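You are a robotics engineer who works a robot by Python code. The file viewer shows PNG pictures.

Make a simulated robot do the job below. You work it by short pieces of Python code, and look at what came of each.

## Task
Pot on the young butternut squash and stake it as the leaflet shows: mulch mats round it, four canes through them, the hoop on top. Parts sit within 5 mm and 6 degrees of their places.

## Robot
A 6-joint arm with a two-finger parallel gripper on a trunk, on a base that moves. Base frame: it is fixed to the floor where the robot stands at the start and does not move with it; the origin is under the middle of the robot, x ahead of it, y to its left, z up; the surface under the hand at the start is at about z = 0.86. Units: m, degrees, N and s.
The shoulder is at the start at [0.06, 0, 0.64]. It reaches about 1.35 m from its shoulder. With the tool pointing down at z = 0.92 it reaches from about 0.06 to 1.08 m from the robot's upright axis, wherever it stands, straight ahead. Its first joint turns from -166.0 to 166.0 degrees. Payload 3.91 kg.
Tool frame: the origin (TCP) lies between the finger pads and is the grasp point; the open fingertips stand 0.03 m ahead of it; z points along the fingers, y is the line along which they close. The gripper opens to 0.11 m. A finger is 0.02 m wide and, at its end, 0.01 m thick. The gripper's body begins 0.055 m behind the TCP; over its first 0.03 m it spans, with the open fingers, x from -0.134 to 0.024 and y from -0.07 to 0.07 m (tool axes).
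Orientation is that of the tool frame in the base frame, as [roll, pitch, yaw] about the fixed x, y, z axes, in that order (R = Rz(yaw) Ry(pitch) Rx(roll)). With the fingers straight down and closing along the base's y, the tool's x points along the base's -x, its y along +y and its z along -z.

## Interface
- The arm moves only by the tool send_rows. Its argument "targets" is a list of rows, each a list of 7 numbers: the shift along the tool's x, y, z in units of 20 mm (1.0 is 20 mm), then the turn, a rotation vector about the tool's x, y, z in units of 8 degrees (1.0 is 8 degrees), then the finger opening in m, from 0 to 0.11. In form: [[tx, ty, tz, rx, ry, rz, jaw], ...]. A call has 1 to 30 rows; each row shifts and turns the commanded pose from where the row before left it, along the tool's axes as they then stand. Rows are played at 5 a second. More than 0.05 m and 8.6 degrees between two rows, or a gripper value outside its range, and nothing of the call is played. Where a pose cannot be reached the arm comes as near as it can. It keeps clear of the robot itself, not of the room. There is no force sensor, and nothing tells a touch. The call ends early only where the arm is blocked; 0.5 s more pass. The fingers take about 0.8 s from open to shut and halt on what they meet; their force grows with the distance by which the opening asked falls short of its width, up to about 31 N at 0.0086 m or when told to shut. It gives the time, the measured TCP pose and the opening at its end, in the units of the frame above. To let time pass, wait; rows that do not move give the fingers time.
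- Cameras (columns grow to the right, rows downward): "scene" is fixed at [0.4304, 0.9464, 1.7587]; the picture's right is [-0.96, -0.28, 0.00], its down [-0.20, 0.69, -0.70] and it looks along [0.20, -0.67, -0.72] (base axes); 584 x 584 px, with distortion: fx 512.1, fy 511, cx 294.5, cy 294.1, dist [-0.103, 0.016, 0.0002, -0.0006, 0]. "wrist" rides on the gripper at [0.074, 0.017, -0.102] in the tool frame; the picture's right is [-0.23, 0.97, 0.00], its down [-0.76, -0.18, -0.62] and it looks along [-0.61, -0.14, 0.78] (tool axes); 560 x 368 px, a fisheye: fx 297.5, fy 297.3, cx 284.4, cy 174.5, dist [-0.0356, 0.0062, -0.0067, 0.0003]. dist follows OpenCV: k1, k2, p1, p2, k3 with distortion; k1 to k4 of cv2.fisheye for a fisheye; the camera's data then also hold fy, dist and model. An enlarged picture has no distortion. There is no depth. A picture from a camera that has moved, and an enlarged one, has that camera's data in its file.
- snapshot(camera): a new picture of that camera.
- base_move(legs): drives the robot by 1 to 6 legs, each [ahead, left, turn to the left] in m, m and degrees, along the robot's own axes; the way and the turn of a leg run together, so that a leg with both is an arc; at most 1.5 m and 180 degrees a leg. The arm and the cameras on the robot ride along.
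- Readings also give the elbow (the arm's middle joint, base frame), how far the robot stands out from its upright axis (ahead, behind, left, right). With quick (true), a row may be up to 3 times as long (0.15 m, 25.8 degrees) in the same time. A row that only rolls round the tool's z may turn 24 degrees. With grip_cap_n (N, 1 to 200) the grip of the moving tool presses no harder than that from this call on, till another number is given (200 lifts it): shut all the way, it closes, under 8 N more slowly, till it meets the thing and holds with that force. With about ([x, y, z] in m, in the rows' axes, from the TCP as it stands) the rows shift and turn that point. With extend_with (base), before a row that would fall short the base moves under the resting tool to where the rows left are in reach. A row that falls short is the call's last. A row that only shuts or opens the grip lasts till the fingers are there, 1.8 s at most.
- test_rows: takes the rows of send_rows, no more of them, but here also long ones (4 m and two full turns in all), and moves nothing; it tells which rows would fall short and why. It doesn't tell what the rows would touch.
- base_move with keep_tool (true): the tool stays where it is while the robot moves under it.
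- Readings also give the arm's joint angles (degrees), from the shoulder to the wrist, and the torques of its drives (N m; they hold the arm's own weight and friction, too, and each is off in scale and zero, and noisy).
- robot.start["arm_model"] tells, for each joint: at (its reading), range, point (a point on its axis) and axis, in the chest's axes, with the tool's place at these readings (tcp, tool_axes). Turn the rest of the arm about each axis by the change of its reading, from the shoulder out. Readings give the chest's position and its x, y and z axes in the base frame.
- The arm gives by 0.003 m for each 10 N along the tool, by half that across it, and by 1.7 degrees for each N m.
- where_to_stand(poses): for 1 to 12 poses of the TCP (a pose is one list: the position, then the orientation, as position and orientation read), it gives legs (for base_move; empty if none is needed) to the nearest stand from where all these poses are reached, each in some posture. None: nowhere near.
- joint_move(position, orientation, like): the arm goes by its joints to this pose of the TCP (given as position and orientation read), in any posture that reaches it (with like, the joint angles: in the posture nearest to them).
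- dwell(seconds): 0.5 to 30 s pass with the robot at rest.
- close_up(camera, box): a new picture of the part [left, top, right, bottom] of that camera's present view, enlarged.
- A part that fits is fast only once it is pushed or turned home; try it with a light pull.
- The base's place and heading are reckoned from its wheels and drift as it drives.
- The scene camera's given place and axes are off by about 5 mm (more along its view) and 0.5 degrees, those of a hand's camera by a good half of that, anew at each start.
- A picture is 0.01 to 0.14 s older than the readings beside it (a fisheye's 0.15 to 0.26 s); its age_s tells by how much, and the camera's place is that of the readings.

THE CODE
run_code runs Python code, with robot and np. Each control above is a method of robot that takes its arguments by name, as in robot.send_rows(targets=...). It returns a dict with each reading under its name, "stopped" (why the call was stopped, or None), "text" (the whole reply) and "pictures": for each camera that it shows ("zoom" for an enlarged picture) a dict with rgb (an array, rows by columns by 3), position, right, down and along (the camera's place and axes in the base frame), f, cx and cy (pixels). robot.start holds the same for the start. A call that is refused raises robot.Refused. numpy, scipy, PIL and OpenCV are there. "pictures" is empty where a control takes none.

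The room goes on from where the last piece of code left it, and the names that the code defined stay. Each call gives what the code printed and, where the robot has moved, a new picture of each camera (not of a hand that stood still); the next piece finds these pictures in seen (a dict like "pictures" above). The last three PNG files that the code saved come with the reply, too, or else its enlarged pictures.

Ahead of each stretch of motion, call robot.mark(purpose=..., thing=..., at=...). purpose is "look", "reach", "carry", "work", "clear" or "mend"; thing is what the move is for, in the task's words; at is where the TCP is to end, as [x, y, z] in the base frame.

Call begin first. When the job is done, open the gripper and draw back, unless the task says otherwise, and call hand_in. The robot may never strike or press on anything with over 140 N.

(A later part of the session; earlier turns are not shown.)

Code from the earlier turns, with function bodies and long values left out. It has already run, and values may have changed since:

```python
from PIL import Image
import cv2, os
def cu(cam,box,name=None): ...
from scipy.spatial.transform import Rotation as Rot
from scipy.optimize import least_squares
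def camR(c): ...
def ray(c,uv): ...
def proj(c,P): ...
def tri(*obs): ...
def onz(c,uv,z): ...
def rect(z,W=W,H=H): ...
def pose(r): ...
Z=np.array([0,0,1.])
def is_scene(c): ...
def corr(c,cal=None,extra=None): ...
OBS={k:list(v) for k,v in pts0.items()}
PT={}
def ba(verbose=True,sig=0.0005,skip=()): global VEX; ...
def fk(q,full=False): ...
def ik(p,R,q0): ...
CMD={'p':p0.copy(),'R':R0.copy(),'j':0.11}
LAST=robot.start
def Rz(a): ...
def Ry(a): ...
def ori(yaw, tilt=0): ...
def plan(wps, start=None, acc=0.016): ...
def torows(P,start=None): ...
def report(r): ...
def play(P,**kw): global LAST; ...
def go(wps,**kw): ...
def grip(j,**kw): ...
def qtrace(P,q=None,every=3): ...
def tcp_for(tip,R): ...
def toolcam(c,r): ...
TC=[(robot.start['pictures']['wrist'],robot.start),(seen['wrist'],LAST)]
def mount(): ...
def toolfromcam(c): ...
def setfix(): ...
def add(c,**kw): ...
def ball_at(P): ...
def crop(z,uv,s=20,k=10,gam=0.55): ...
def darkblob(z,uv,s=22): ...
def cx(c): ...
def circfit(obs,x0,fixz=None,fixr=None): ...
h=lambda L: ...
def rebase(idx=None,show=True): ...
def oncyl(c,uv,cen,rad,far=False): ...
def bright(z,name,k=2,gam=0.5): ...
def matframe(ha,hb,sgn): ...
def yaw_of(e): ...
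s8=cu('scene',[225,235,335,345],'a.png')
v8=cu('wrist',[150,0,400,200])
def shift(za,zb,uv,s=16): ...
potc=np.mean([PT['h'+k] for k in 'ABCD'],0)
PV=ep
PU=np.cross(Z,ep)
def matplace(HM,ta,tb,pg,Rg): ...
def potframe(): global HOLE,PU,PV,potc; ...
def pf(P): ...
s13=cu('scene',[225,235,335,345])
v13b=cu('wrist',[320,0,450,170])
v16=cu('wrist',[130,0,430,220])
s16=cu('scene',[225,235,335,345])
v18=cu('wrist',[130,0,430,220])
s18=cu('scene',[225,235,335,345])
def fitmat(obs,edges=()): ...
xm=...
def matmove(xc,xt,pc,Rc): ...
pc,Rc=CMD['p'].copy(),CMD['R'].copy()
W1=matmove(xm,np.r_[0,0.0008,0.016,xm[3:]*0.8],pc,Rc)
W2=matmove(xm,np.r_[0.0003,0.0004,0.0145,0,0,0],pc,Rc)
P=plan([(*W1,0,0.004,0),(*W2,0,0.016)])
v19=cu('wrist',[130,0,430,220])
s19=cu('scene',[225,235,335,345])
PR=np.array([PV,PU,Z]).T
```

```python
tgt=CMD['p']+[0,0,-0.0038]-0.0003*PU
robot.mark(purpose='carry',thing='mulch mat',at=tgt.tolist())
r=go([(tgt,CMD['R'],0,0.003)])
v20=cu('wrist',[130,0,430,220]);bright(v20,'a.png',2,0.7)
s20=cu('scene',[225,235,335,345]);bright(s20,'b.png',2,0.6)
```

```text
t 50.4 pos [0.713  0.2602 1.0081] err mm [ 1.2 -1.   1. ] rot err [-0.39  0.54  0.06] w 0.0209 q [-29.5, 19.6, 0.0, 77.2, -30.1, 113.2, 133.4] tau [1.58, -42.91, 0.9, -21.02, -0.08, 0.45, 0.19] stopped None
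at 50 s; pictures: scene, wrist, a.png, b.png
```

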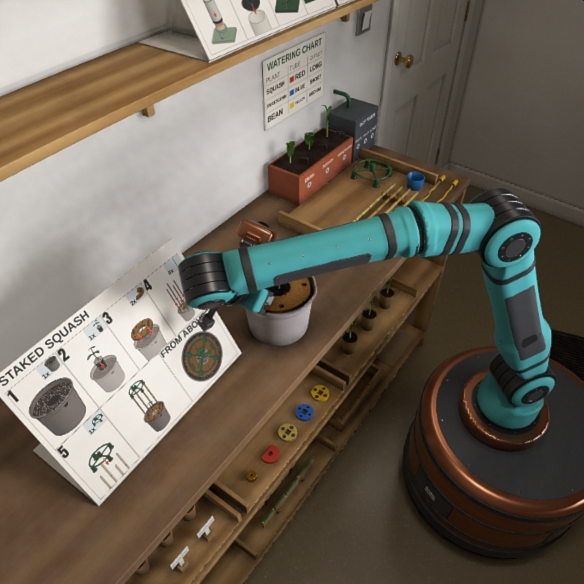

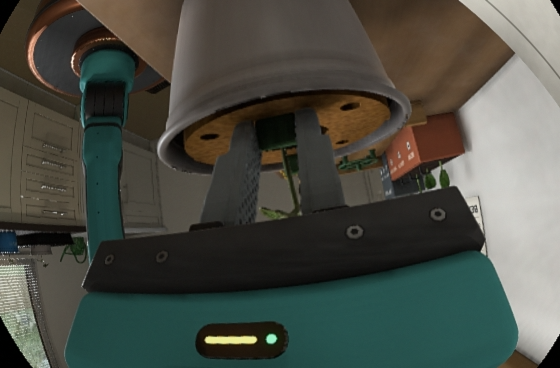

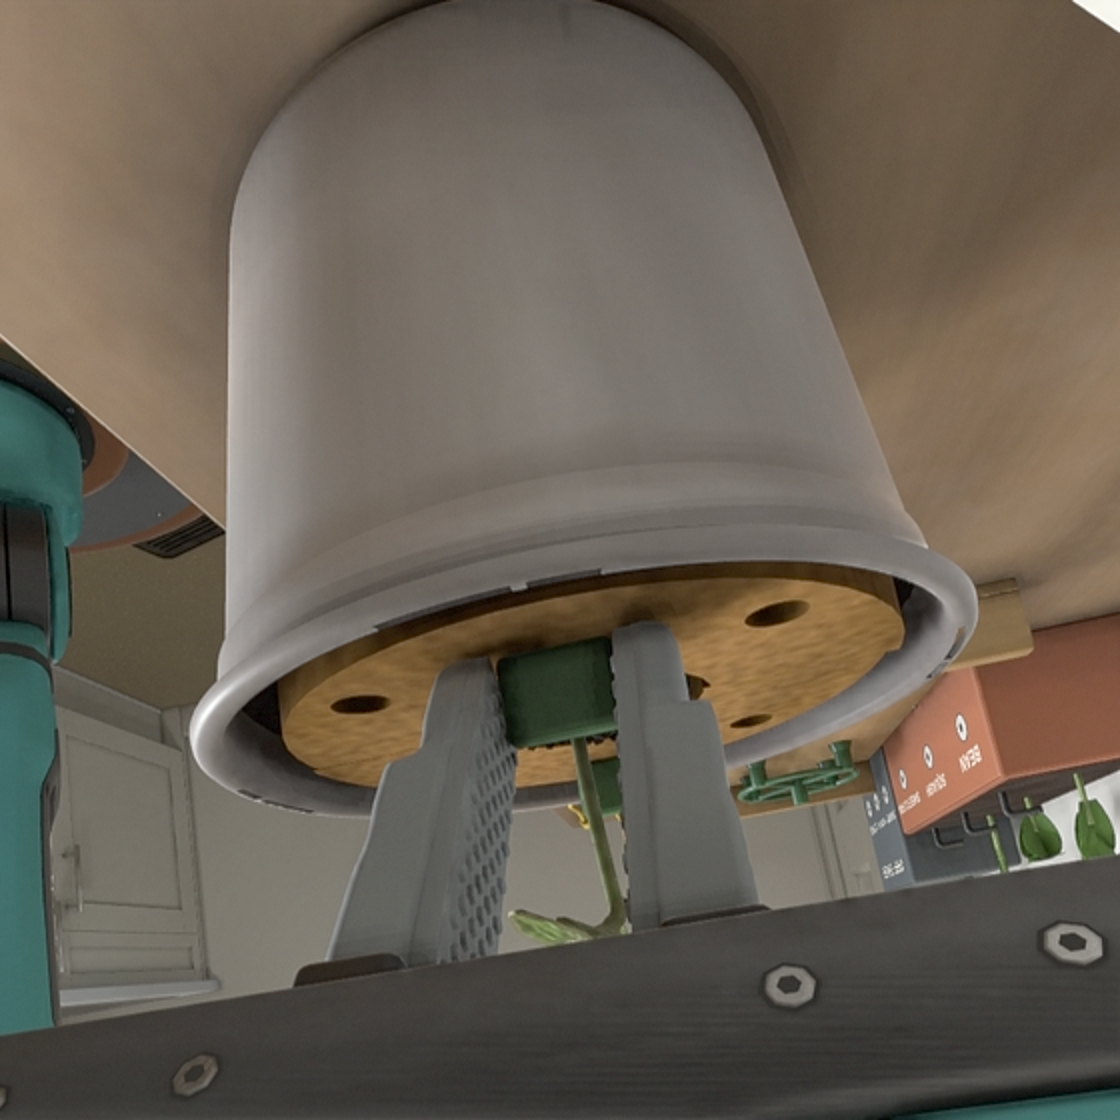

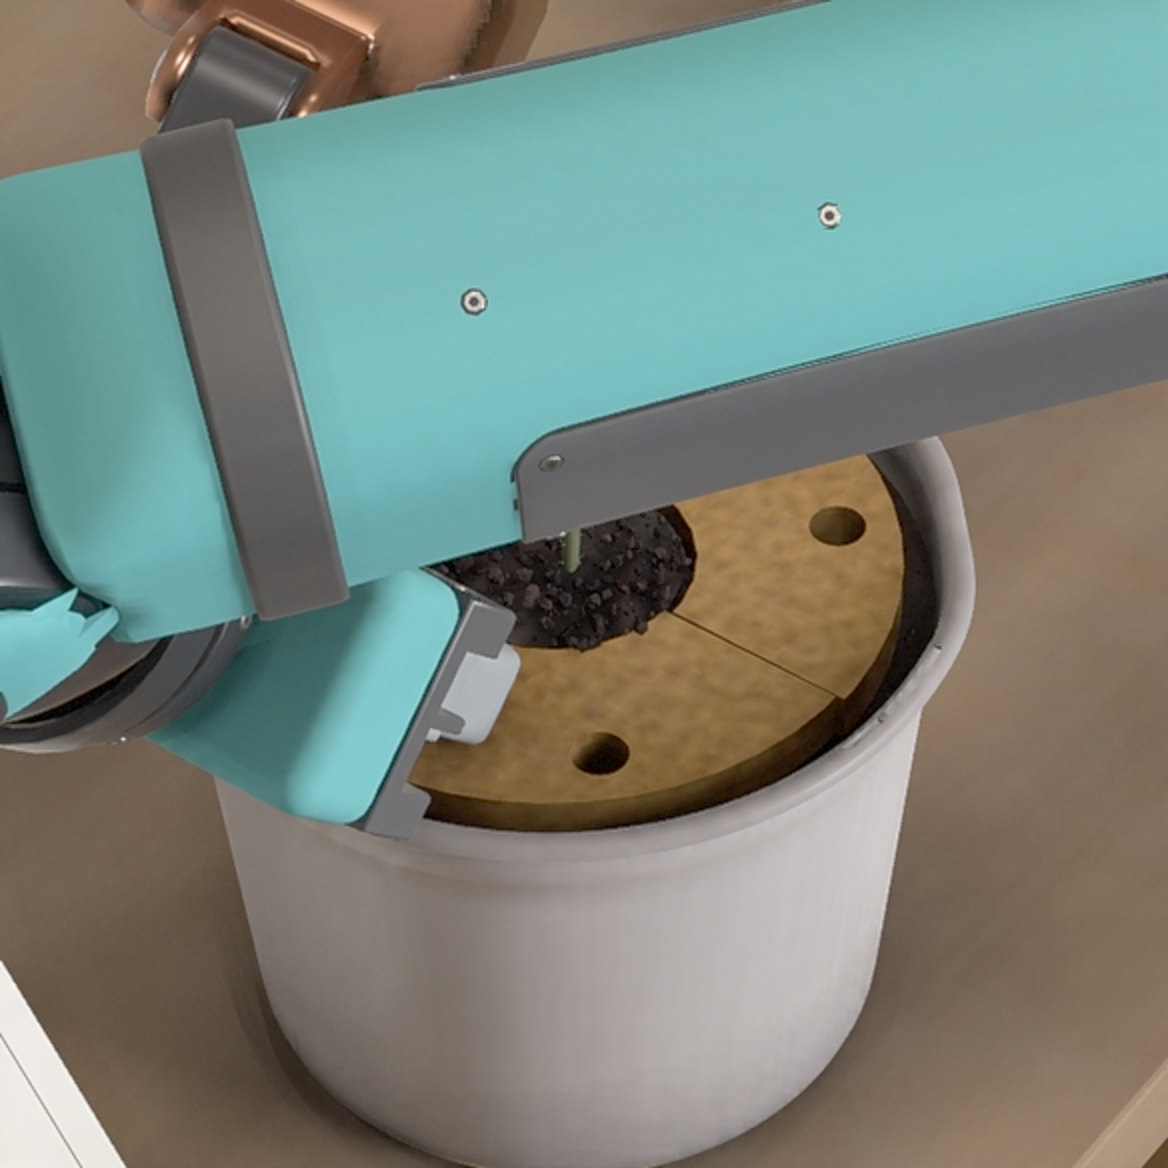

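```python
zt=potc[2]+0.0109
print('C',pf(onz(cx(s20),(300.3,376.3),zt)),'soil C',pf(onz(cx(s13),(299.3,400.1),potc[2])),'B',pf(onz(cx(s20),(418.5,262.8),zt)))
for p in [(419,349.5),(337,307)]: print(pf(onz(cx(s20),p,zt)))
for k in ('p_A','p_B','p_o1','p_i1','p_i2'): print(k,pf(PT[k]))
sz=cu('scene',[268,282,312,326]);bright(sz,'a.png',2,0.6)
```

```text
C [-39.3  38.5  10.9] soil C [-40.5  41.    0. ] B [-40.1 -41.9  10.9]
[-68.9  -1.3  10.9]
[-28.1  -1.3  10.9]
p_A [ 41.1 -41.5  11.4]
p_B [-40.3 -41.4  11.2]
p_o1 [-69.7  -1.6  11.2]
p_i1 [-27.8  -1.6  11.6]
p_i2 [28.2 -1.8 11.5]
at 50 s; pictures: a.png
```

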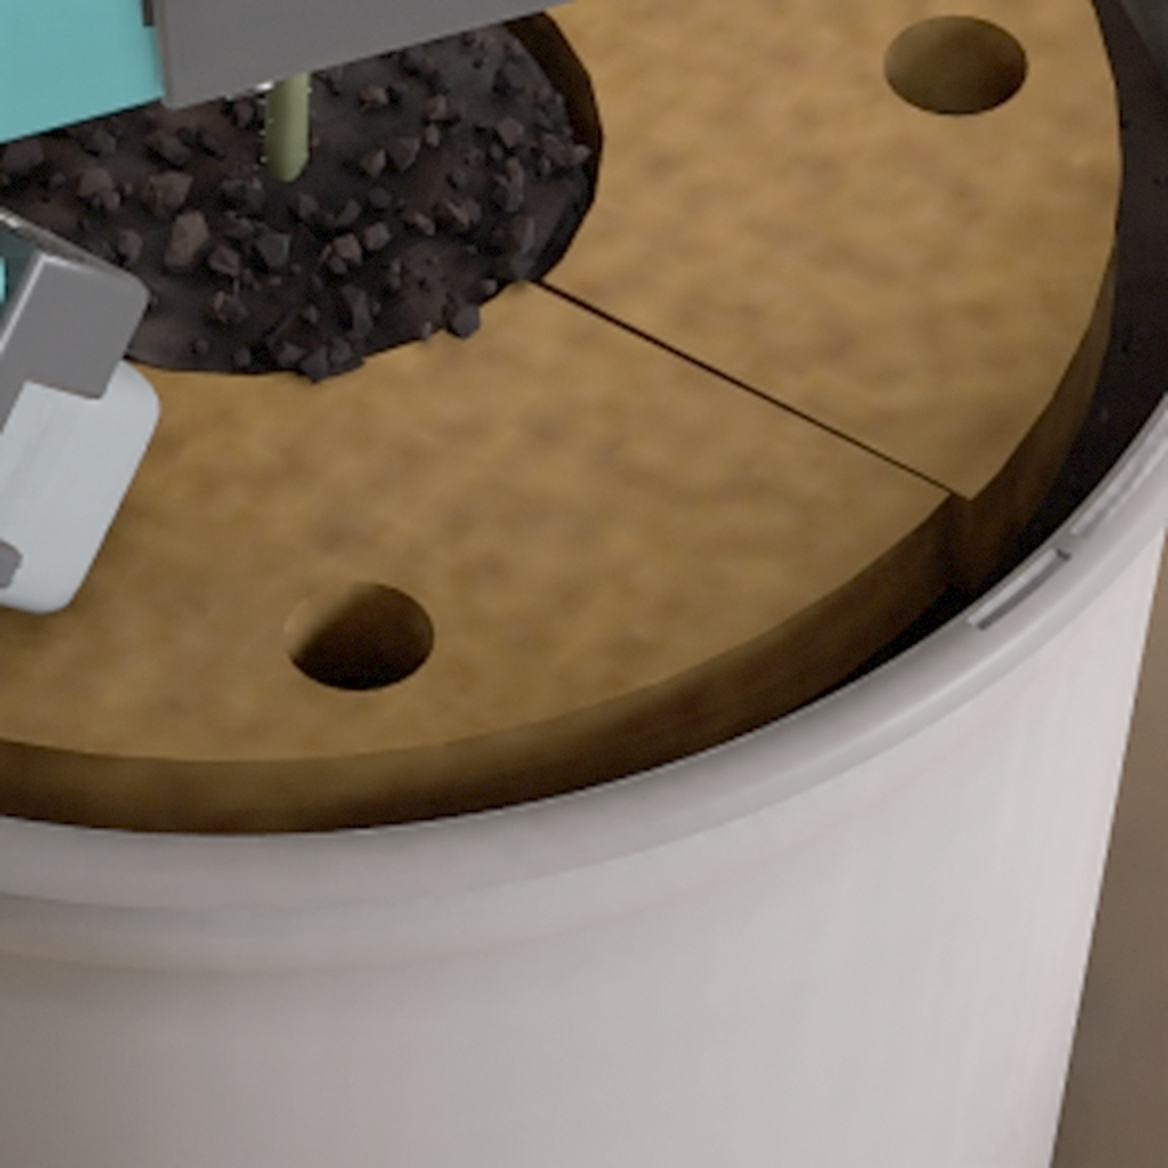

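```python
tgt=CMD['p']+[0,0,0.0005]+0.002*PU-0.001*PV
robot.mark(purpose='carry',thing='mulch mat',at=tgt.tolist())
r=play([(tgt,CMD['R'],0),(tgt,CMD['R'],0)])
s21=cu('scene',[268,282,312,326]);bright(s21,'a.png',2,0.6)
v21=cu('wrist',[130,0,430,220]);bright(v21,'b.png',2,0.7)
```

```text
t 50.9 pos [0.7126 0.2614 1.0081] err mm [ 1.  -2.   0.5] rot err [-0.34  0.37  0.19] w 0.0209 q [-29.7, 19.6, 0.0, 77.1, -30.1, 113.1, 133.6] tau [1.03, -43.79, 1.14, -21.56, 0.02, 0.53, 0.2] stopped None
at 51 s; pictures: scene, wrist, a.png, b.png
```

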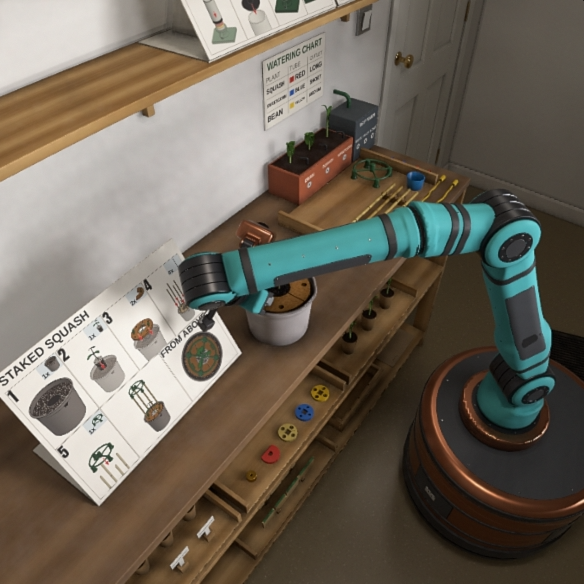

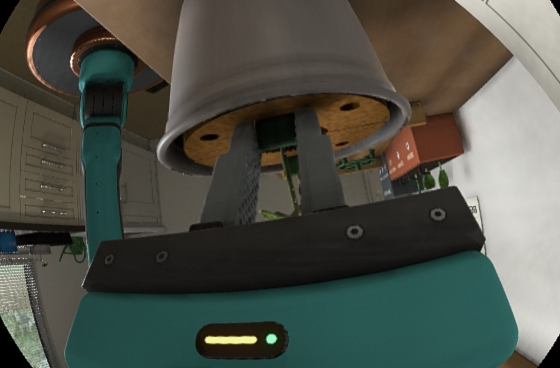

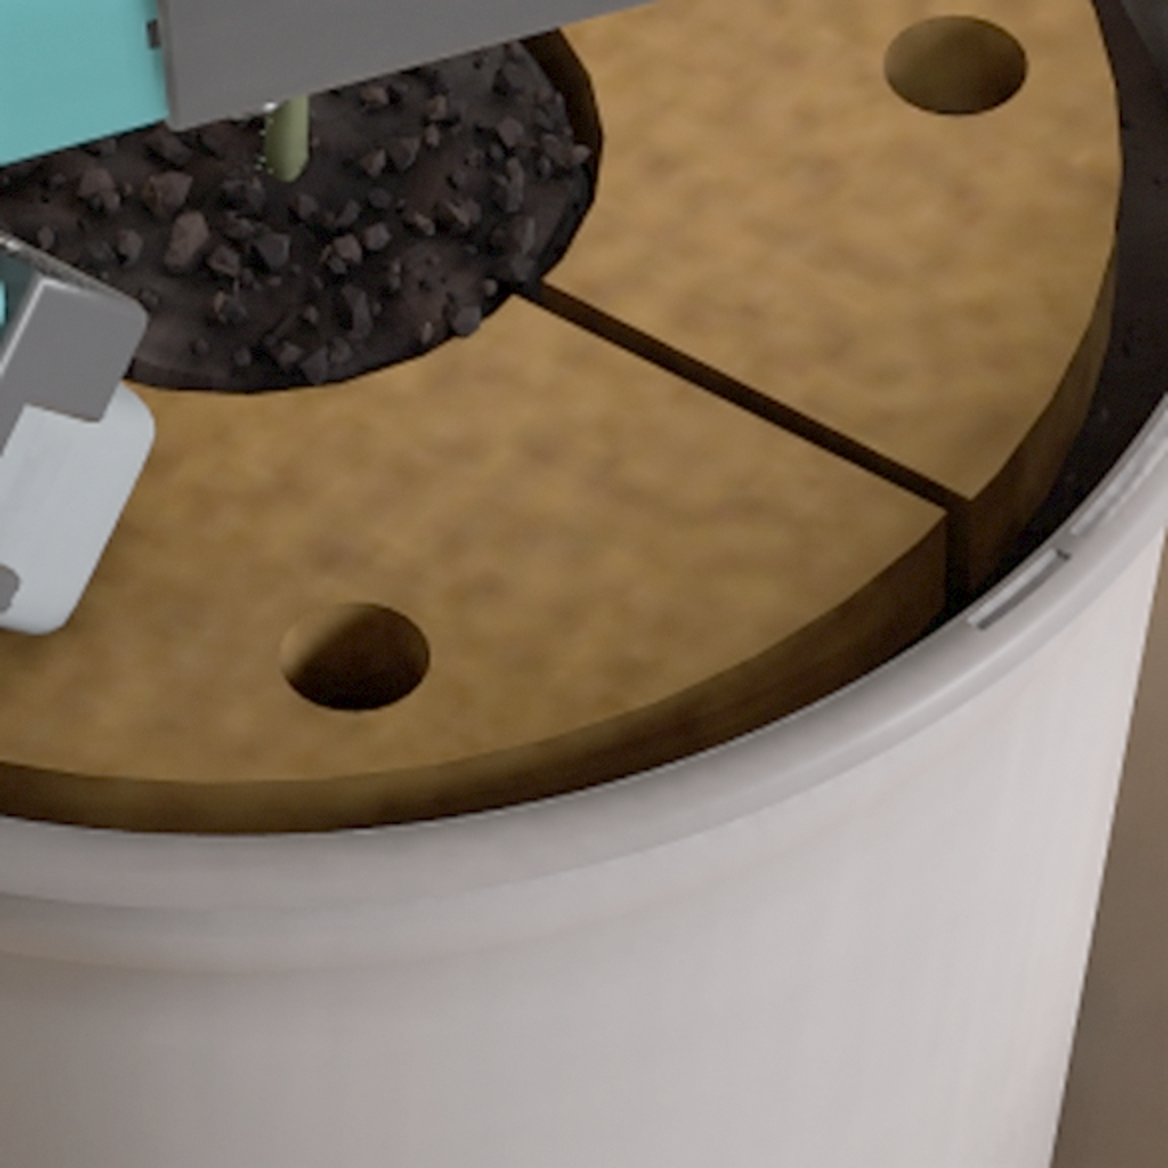

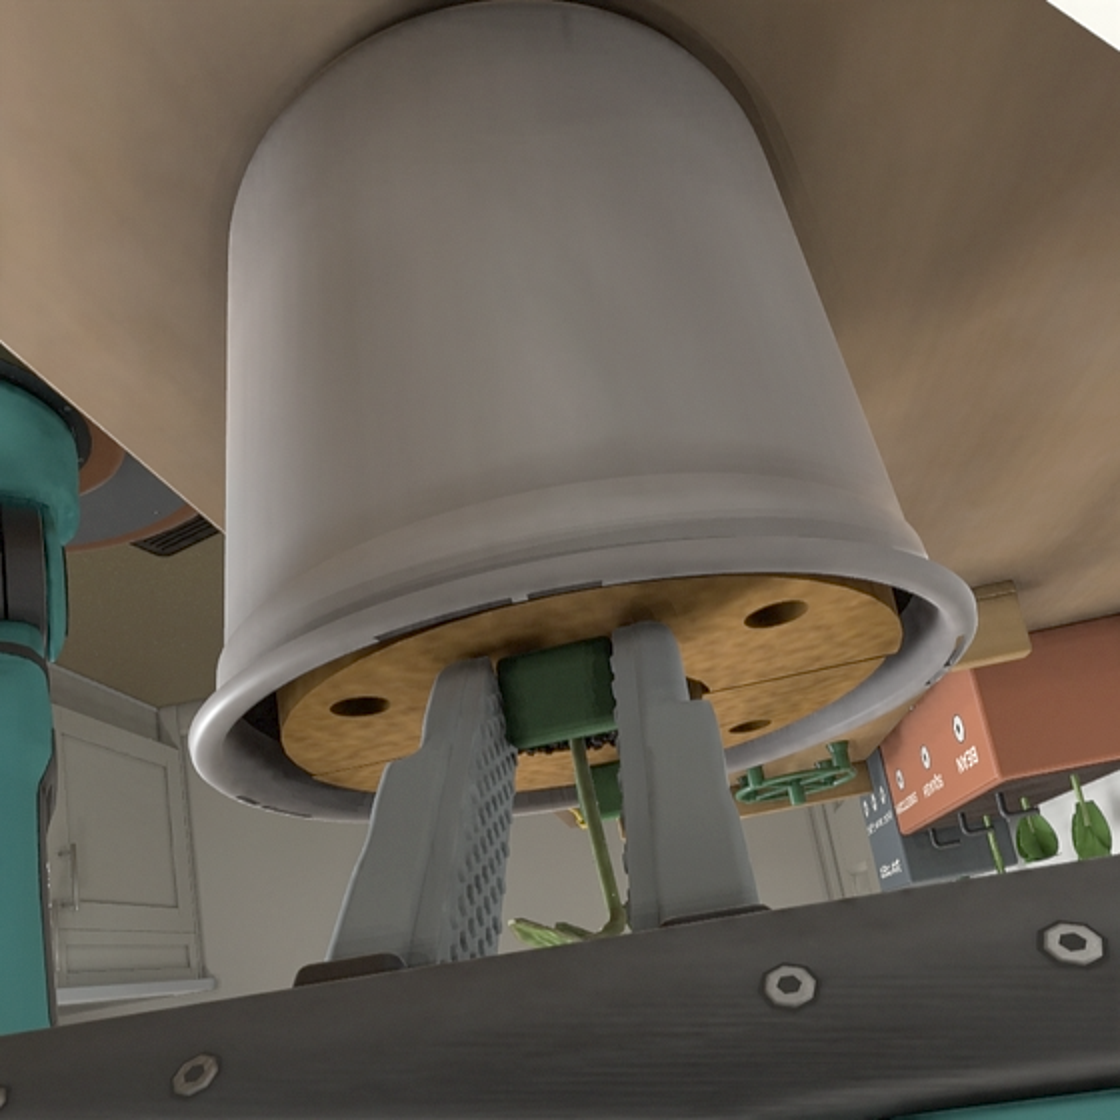

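```python
print('C',pf(onz(cx(s21),(177.3,328.3),zt)))
def PP(v,u,z): return potc+PR@np.array([v,u,z])/1000
pc,Rc=CMD['p'].copy(),CMD['R'].copy()
Rn=ori(yaw_of(PV)-90,25)
err=np.array([0.001,-0.0016,0.0004])
N1=tcp_for(PP(-17,31,48),Rn)-err
P0=[(pc,Rc,0.026),(pc,Rc,0.036)]
P=P0+plan([(pc+PR@np.array([0,0.008,0.028]),Rc,0.042,0.014,0.006),(tcp_for(PP(-17,58,50),ori(yaw_of(PV)-90,31))-err,ori(yaw_of(PV)-90,31),0.042,0.025,0.008),(N1,Rn,0.042,0.018)],start=dict(p=pc,R=Rc,j=0.036))
for p,R,j in P: print(pf(p+R@[0,0,0.03]),j)
qtrace(P,every=4)
robot.mark(purpose='clear',thing='mulch mat',at=N1.tolist())
r=play(P)
s22=cu('scene',[225,235,335,345]);bright(s22,'a.png',2,0.6)
v22=cu('wrist',[130,0,430,220]);bright(v22,'b.png',2,0.7)
```

```text
C [-40.4  40.8  10.9]
[-2.2 48.3 17.4] 0.026
[-2.2 48.3 17.4] 0.036
[-2.2 50.8 26.1] 0.037862586550075704
[-2.2 54.5 39. ] 0.04063528751767645
[-4.5 56.7 45.9] 0.042
[-10.6  57.7  47.5] 0.042
[-16.3  58.7  49. ] 0.042
[-18.4  54.1  49.2] 0.042
[-18.5  40.2  48.2] 0.042
[-18.5  32.2  47.6] 0.042
0 [0.712 0.263 1.008] [-30.  20.   0.  77. -30. 113. 134.]
4 [0.712 0.271 1.037] [-30.  20.   0.  73. -29. 115. 133.]
8 [0.692 0.255 1.043] [-27.  15.   0.  77. -19. 107. 134.]
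9 [0.689 0.247 1.043] [-26.  14.   0.  78. -18. 105. 134.]
t 53.9 pos [0.6907 0.2465 1.0424] err mm [ 1.4 -0.  -0.2] rot err [0.   0.   0.06] w 0.0424 q [-26.5, 13.4, 0.0, 78.8, -17.8, 105.5, 133.7] tau [2.27, -39.91, 0.65, -22.95, -0.38, 0.76, -0.04] stopped None
at 54 s; pictures: scene, wrist, a.png, b.png
```

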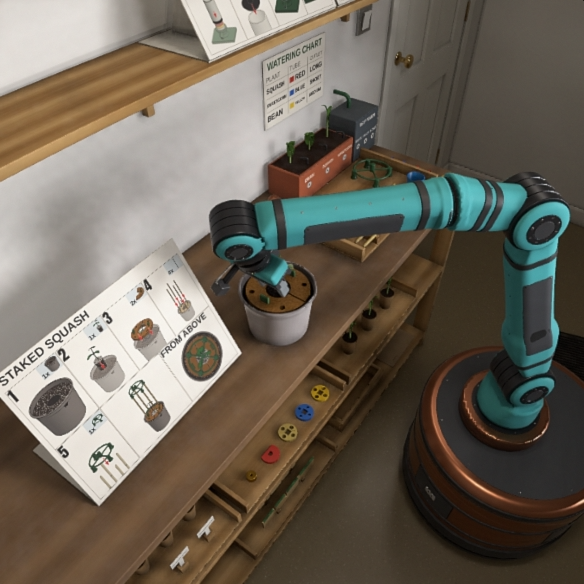

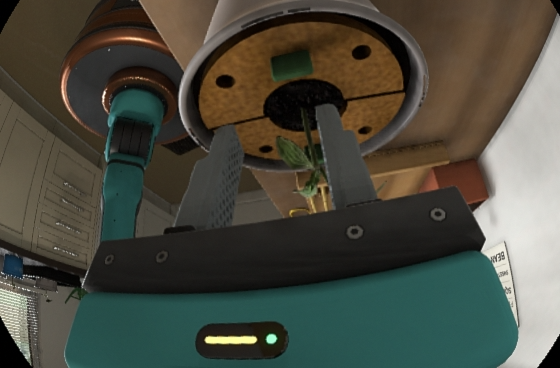

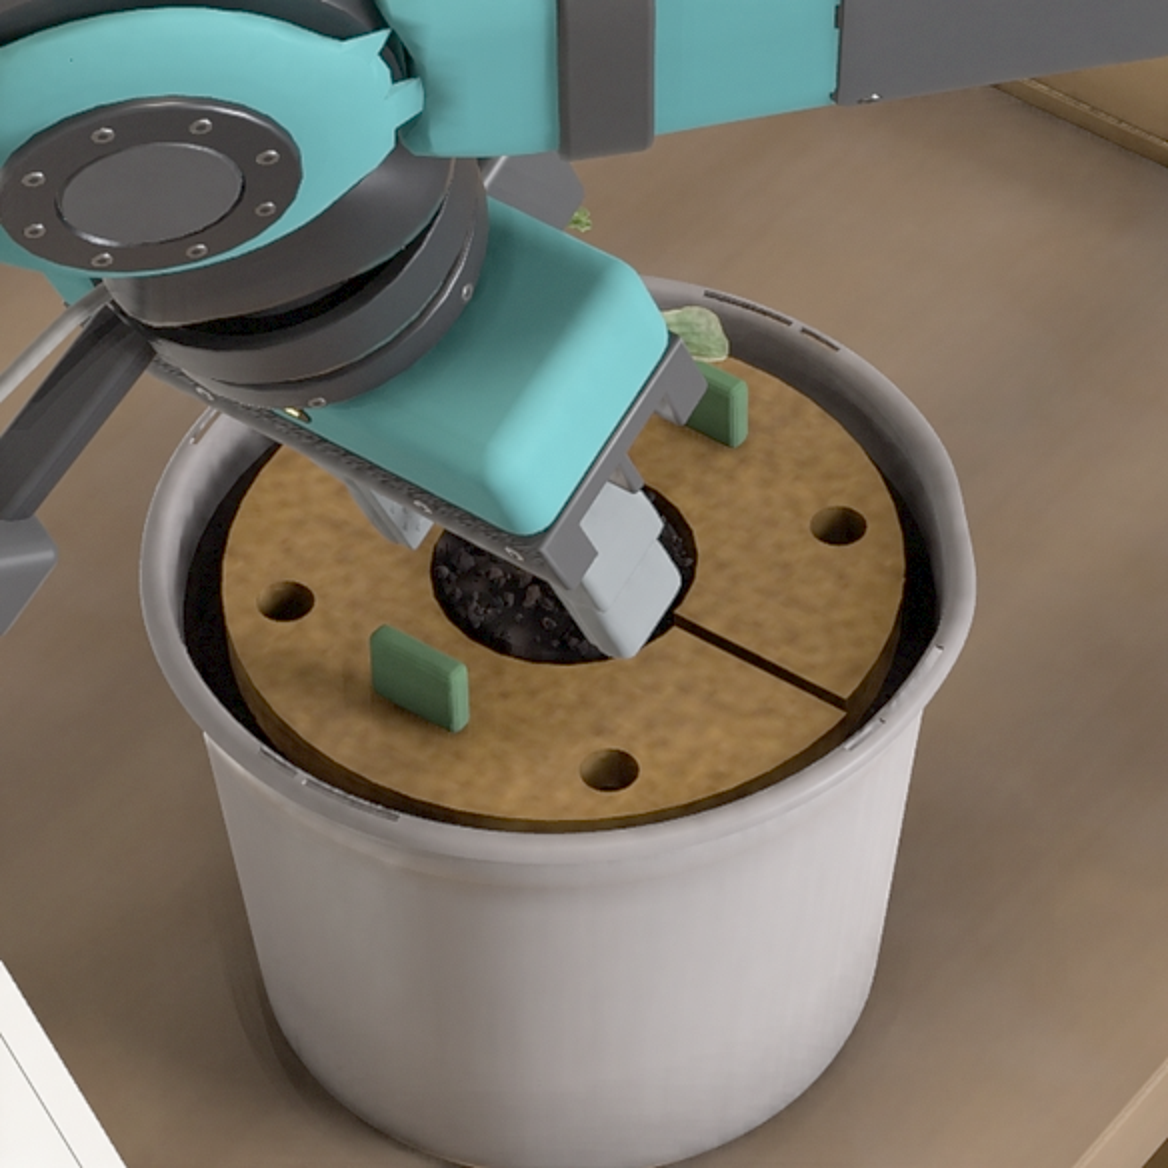

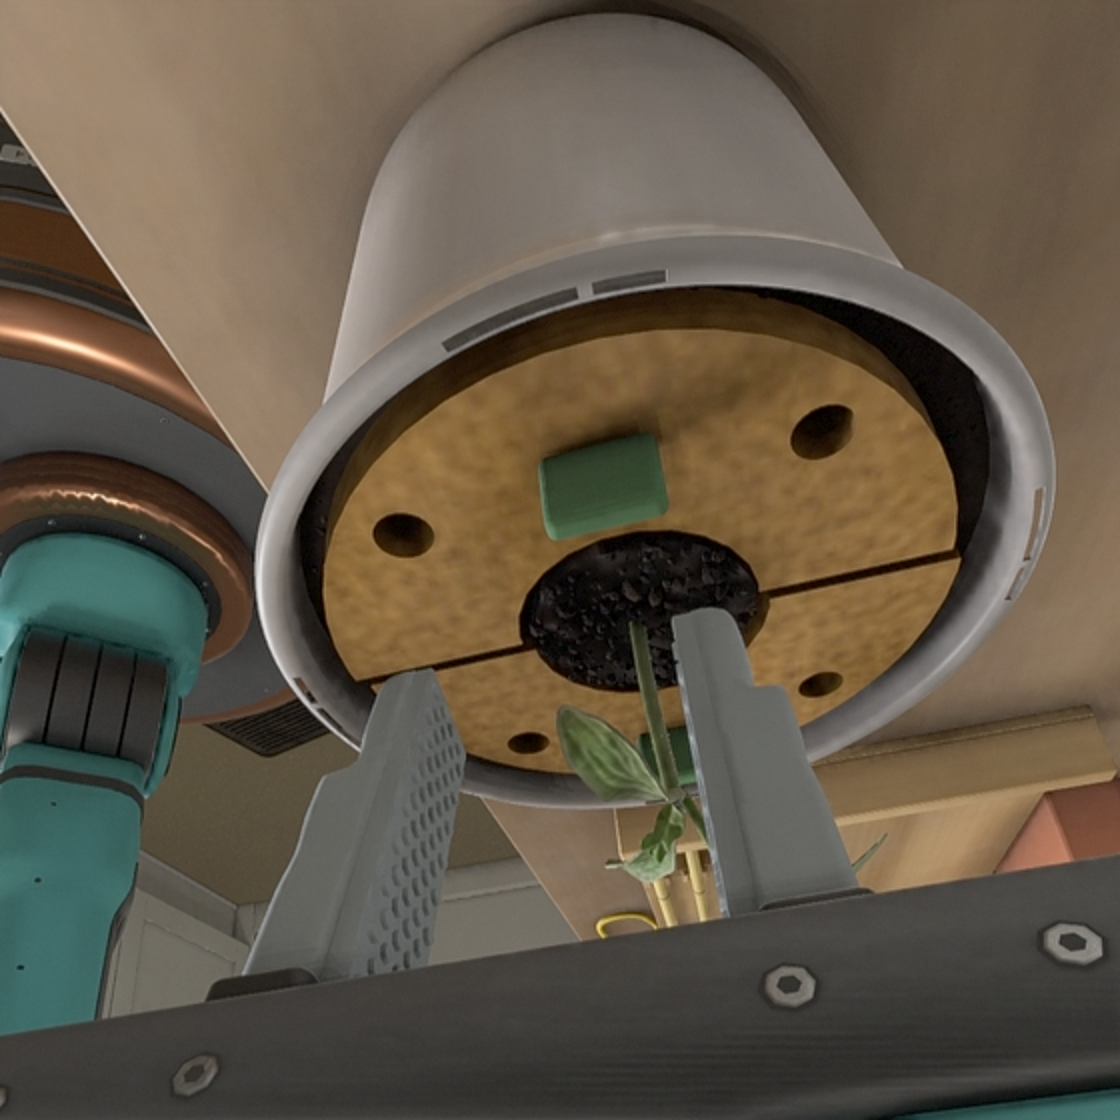

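```python
TC.append((v22,LAST))
add(v22,q_C=(201.5,267.3),q_D=(410.8,215.5),q_B=(264,371.3),q_A=(410,342))
add(s22,q_C=(304.3,384.8),q_D=(142.7,300.3),q_B=(419,262.7))
add(s18,q_A=(260.3,184.3))
ba(verbose=False);potframe();PR=np.array([PV,PU,Z]).T
for k in 'ABCD': print(k,pf(PT['q_'+k]),pf(onz(cx(OBS['q_'+k][1][0]),OBS['q_'+k][1][1],zt)),pf(onz(cx(v22),OBS['q_'+k][0][1],zt)))
zl_=potc[2]+0.058
print('cotL tip',pf(onz(cx(v22),(282,353),zl_)),'node',pf(onz(cx(v22),(337,398),zl_)),'edge',[pf(onz(cx(v22),p,zl_+0.002)) for p in [(300,359),(315,370),(324,385)]])
print('cotR',pf(onz(cx(s22),(363,167),zl_)),pf(onz(cx(s13),(366,170),zl_)))
p,R=toolfromcam(v22);print('pad',pf(p+R@[0,0.0212,0.03]))
```

```text
scene [ 0.4813  0.1953 -0.1733] [-4.9268  0.7287  0.4009] wrist [-0.0167  0.0722 -0.0332] [ 3.6829 -0.1302 -5.5601] sd [0.0617 0.0543 0.0595] [0.3128 0.3938 0.5044]
fix [1.9 0.1 0.7 0.7 0.7]
pot [0.6921 0.1982 0.9677] -19.265368062838267
A [ 42.  -41.7  10.3] [ 41.9 -41.5  10.9] [ 41.6 -40.5  10.9]
B [-40.  -42.4  10.4] [-40.3 -42.   10.9] [-39.9 -41.4  10.9]
C [-43.4  41.5  10.8] [-43.4  41.4  10.9] [-43.3  41.9  10.9]
D [38.4 42.1 10.2] [38.1 42.3 10.9] [38.1 43.2 10.9]
cotL tip [-15.   41.5  58. ] node [-0.5  1.7 58. ] edge [array([-9.5, 38.8, 60. ]), array([-5.7, 30. , 60. ]), array([-4. , 18.1, 60. ])]
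cotR [-17.4 -33.9  58. ] [-19.5 -33.1  58. ]
pad [ 4.2 32.3 47.5]
at 54 s; pictures: none, as the robot has not moved
```

```python
tgt=CMD['p']-0.015*PV
robot.mark(purpose='mend',thing='young butternut squash',at=tgt.tolist())
r=go([(tgt,CMD['R'],0.042,0.004)])
s23=cu('scene',[225,235,335,345]);bright(s23,'a.png',2,0.6)
v23=cu('wrist',[130,0,430,220]);bright(v23,'b.png',2,0.6)
```

```text
t 55.0 pos [0.6758 0.2506 1.0414] err mm [ 0.6 -0.9 -1.2] rot err [-0.03 -0.09  0.11] w 0.0424 q [-27.4, 12.3, 0.0, 80.2, -17.6, 105.4, 134.6] tau [1.72, -37.83, 0.8, -22.74, -0.19, 0.84, -0.04] stopped None
at 55 s; pictures: scene, wrist, a.png, b.png
```

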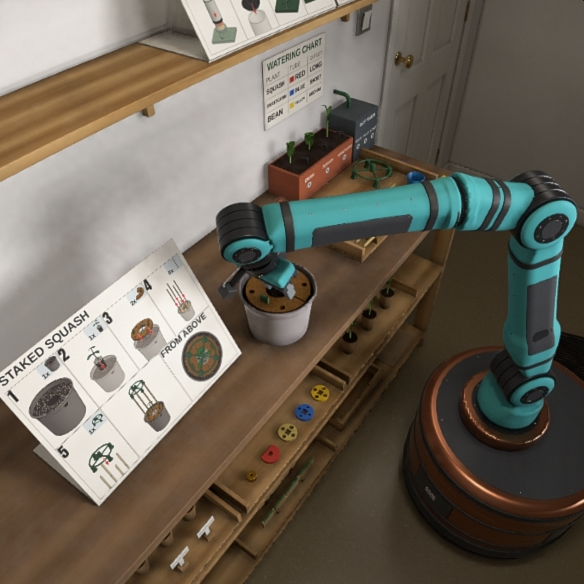

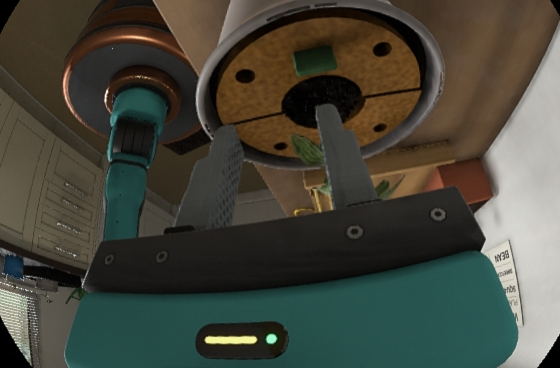

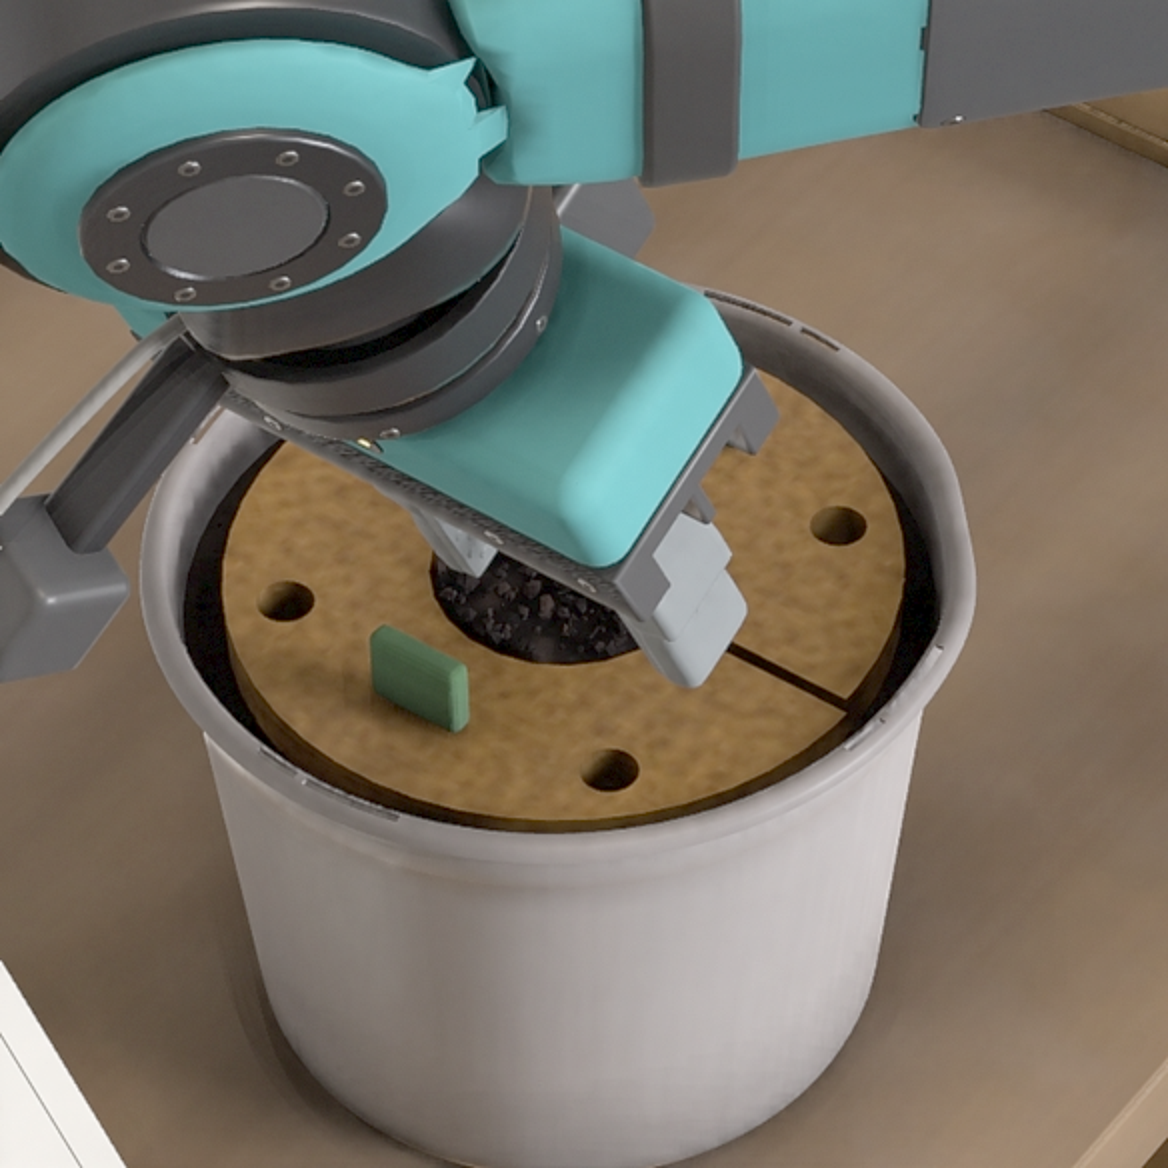

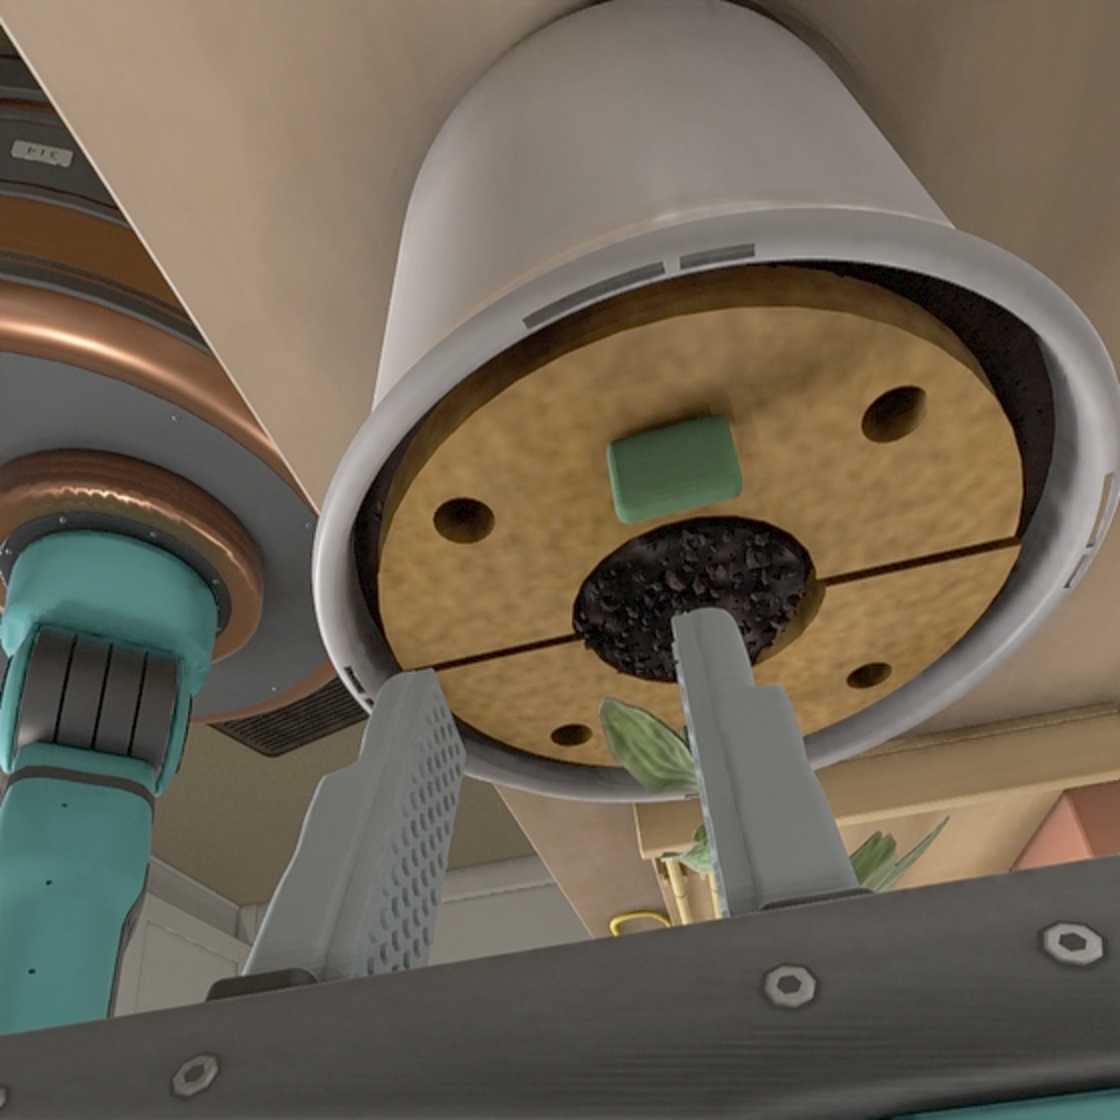

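```python
TC.append((v23,LAST))
add(v23,q_C=(232,260),q_D=(447,206.8),q_B=(285,367.3),q_A=(434.3,337.5))
ba(verbose=False);potframe();PR=np.array([PV,PU,Z]).T
def topview(c,zmm,half=35,k=8,gam=0.45):
    gq=np.arange(-half*k,half*k)/k;vv,uu=np.meshgrid(-gq,-gq,indexing='ij')
    P=potc+(np.c_[vv.ravel(),uu.ravel(),np.full(vv.size,zmm)]/1000)@PR.T
    q=proj(cx(c),P).reshape(*vv.shape,2).astype(np.float32)
    return (255*(cv2.remap(c['rgb'],q[...,0],q[...,1],cv2.INTER_CUBIC)/255.)**gam).astype(np.uint8)
T=[topview(c,13) for c in (s8,s22,s23,v8,v22,v23)]
Image.fromarray(np.vstack([np.hstack(T[:3]),np.hstack(T[3:])])).save('a.png')
print('cotL tip',pf(onz(cx(v23),(303,349),zl_)))
```

```text
scene [ 0.4809  0.1797 -0.1749] [-4.4579  0.7568  0.2662] wrist [-0.0191  0.0725 -0.039 ] [ 3.6549 -0.1248 -5.7377] sd [0.0616 0.0543 0.0594] [0.3113 0.3937 0.4996]
fix [2.  0.1 0.7 0.8 0.7]
pot [0.6919 0.1983 0.9678] -19.251105767489587
cotL tip [-22.3  39.4  58. ]
at 55 s; pictures: a.png
```

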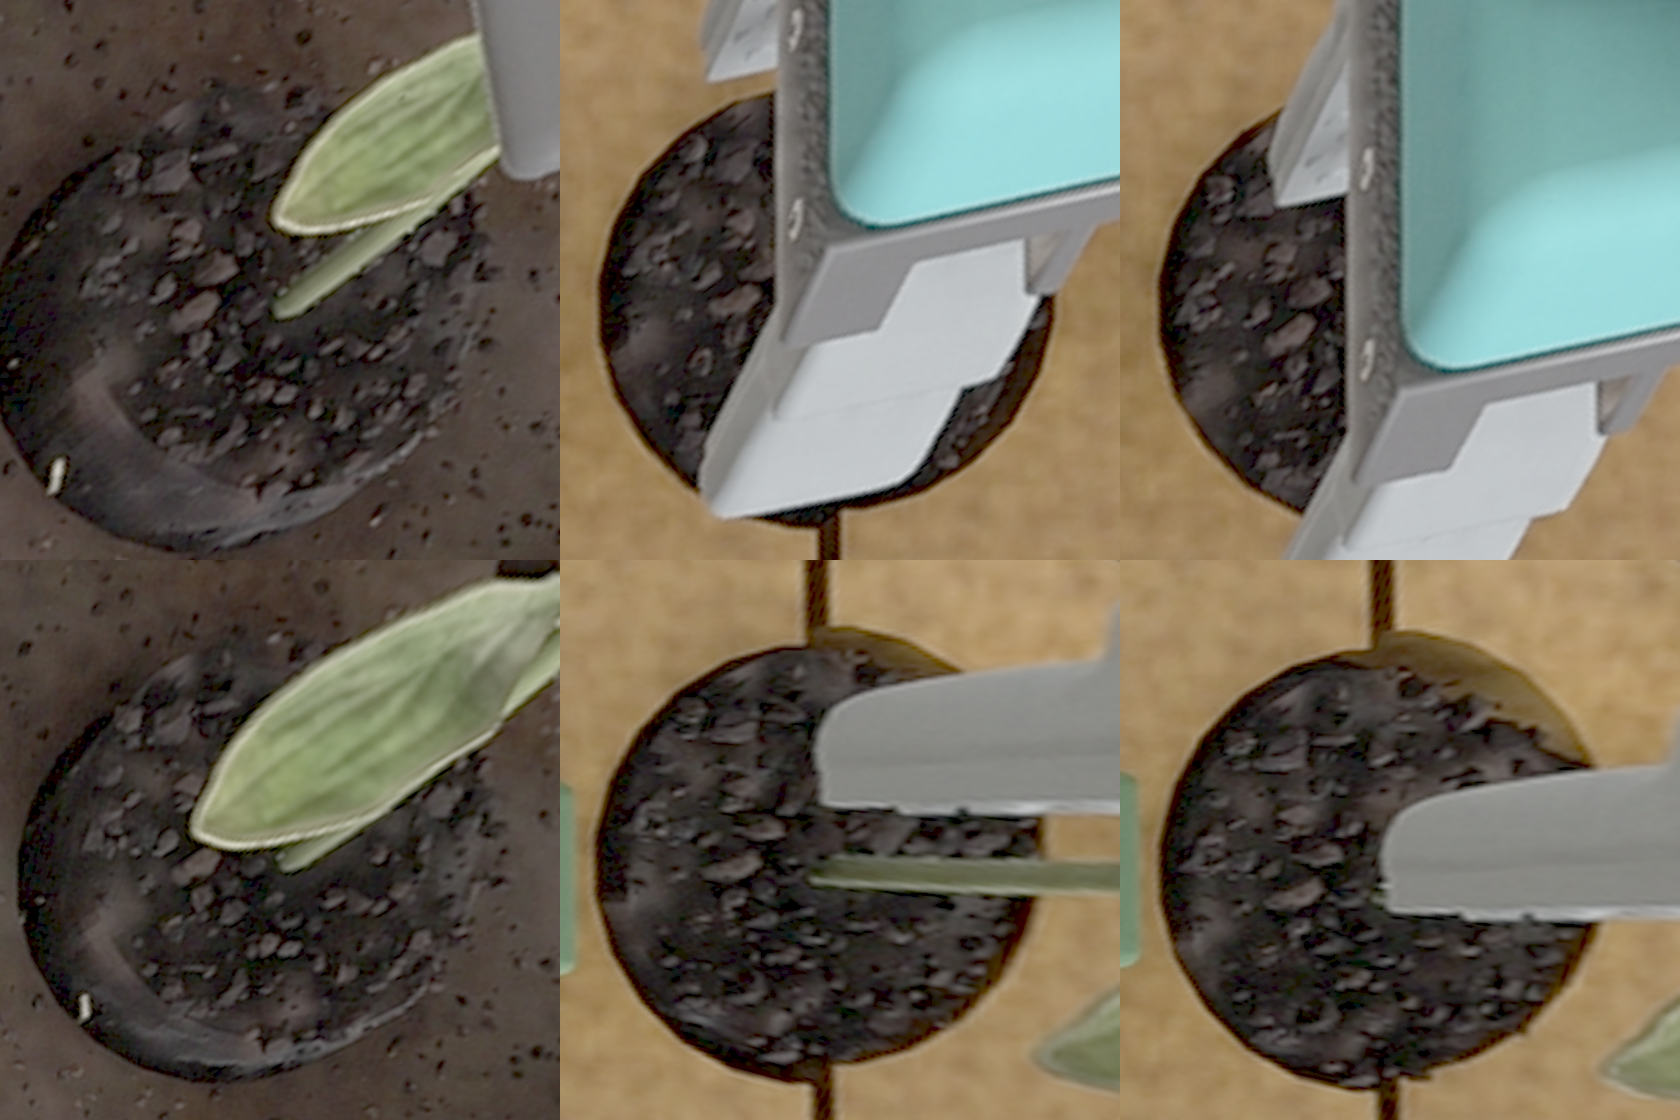

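```python
def reg(A,B,mask):
    f=lambda I:(lambda g_:cv2.GaussianBlur(g_,(0,0),2)-cv2.GaussianBlur(g_,(0,0),12))(I.astype(np.float32).mean(2))
    a_,b_=f(A),f(B);best=None
    for an in np.arange(-20,20.1,0.5):
        M=cv2.getRotationMatrix2D((280,280),an,1);ar=cv2.warpAffine(a_,M,(560,560));mr=cv2.warpAffine(mask.astype(np.float32),M,(560,560))
        m=cv2.matchTemplate(b_,ar[60:-60,60:-60],cv2.TM_CCORR_NORMED,mask=(mr[60:-60,60:-60]>0.5).astype(np.float32));y,x=np.unravel_index(np.nanargmax(m),m.shape)
        if best is None or m[y,x]>best[0]: best=(float(m[y,x]),an,-(y-60)/8,-(x-60)/8)
    print('corr %.2f turn %.1f dv %.1f du %.1f'%best)
yy,xx=np.mgrid[:560,:560]
mk=((xx-280)**2+(yy-300)**2<185**2)&(xx<215)&(yy>210)
reg(T[2],T[0],mk&(yy<450));reg(T[2],T[1],mk&(yy<400)&(xx<190))
mk=((xx-280)**2+(yy-300)**2<185**2)&((xx<245)|(yy>375))
reg(T[5],T[4],mk)
```

```text
corr 0.87 turn -1.5 dv 2.5 du -3.2
corr 0.79 turn -11.5 dv 1.0 du -1.6
corr 0.87 turn -5.0 dv 2.4 du -0.2
at 55 s; pictures: none, as the robot has not moved
```

```python
pc,Rc=CMD['p'].copy(),CMD['R'].copy()
tgt=pc-0.0027*PV
robot.mark(purpose='mend',thing='young butternut squash',at=tgt.tolist())
play([(pc-0.0015*PV,Rc,0.042),(tgt,Rc,0.042)])
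v24=cu('wrist',[130,0,430,220]);reg(topview(v24,13) if False else topview(corr(v24) | {'position':v24['position'],'right':v24['right'],'down':v24['down'],'along':v24['along']},13),T[4],mk)
back=tgt+0.008*PV+0.03*PU+[0,0,0.085]
robot.mark(purpose='clear',thing='young butternut squash',at=back.tolist())
r=go([(tgt+0.008*PV+0.003*PU,Rc,0.042,0.008,0.003),(back,Rc,0.042,0.035)])
s25=cu('scene',[225,235,335,345]);bright(s25,'a.png',2,0.6)
v25=cu('wrist',[130,0,430,220]);bright(v25,'b.png',2,0.6)
```

```text
t 55.7 pos [0.6726 0.251  1.0417] err mm [-0.  -1.3 -0.9] rot err [0.   0.   0.06] w 0.0424 q [-27.6, 12.1, 0.0, 80.4, -17.5, 105.4, 134.8] tau [1.85, -37.69, 0.67, -23.3, -0.23, 0.97, -0.07] stopped None
corr 0.69 turn -11.0 dv 2.9 du -1.1
t 57.5 pos [0.6917 0.2768 1.1258] err mm [ 1.6 -1.2 -1.8] rot err [ 0.04 -0.49  0.17] w 0.0424 q [-28.6, 16.1, 0.0, 66.1, -18.5, 115.1, 132.6] tau [1.66, -40.86, 0.8, -22.42, -0.32, 0.89, 0.01] stopped None
at 57 s; pictures: scene, wrist, a.png, b.png
```

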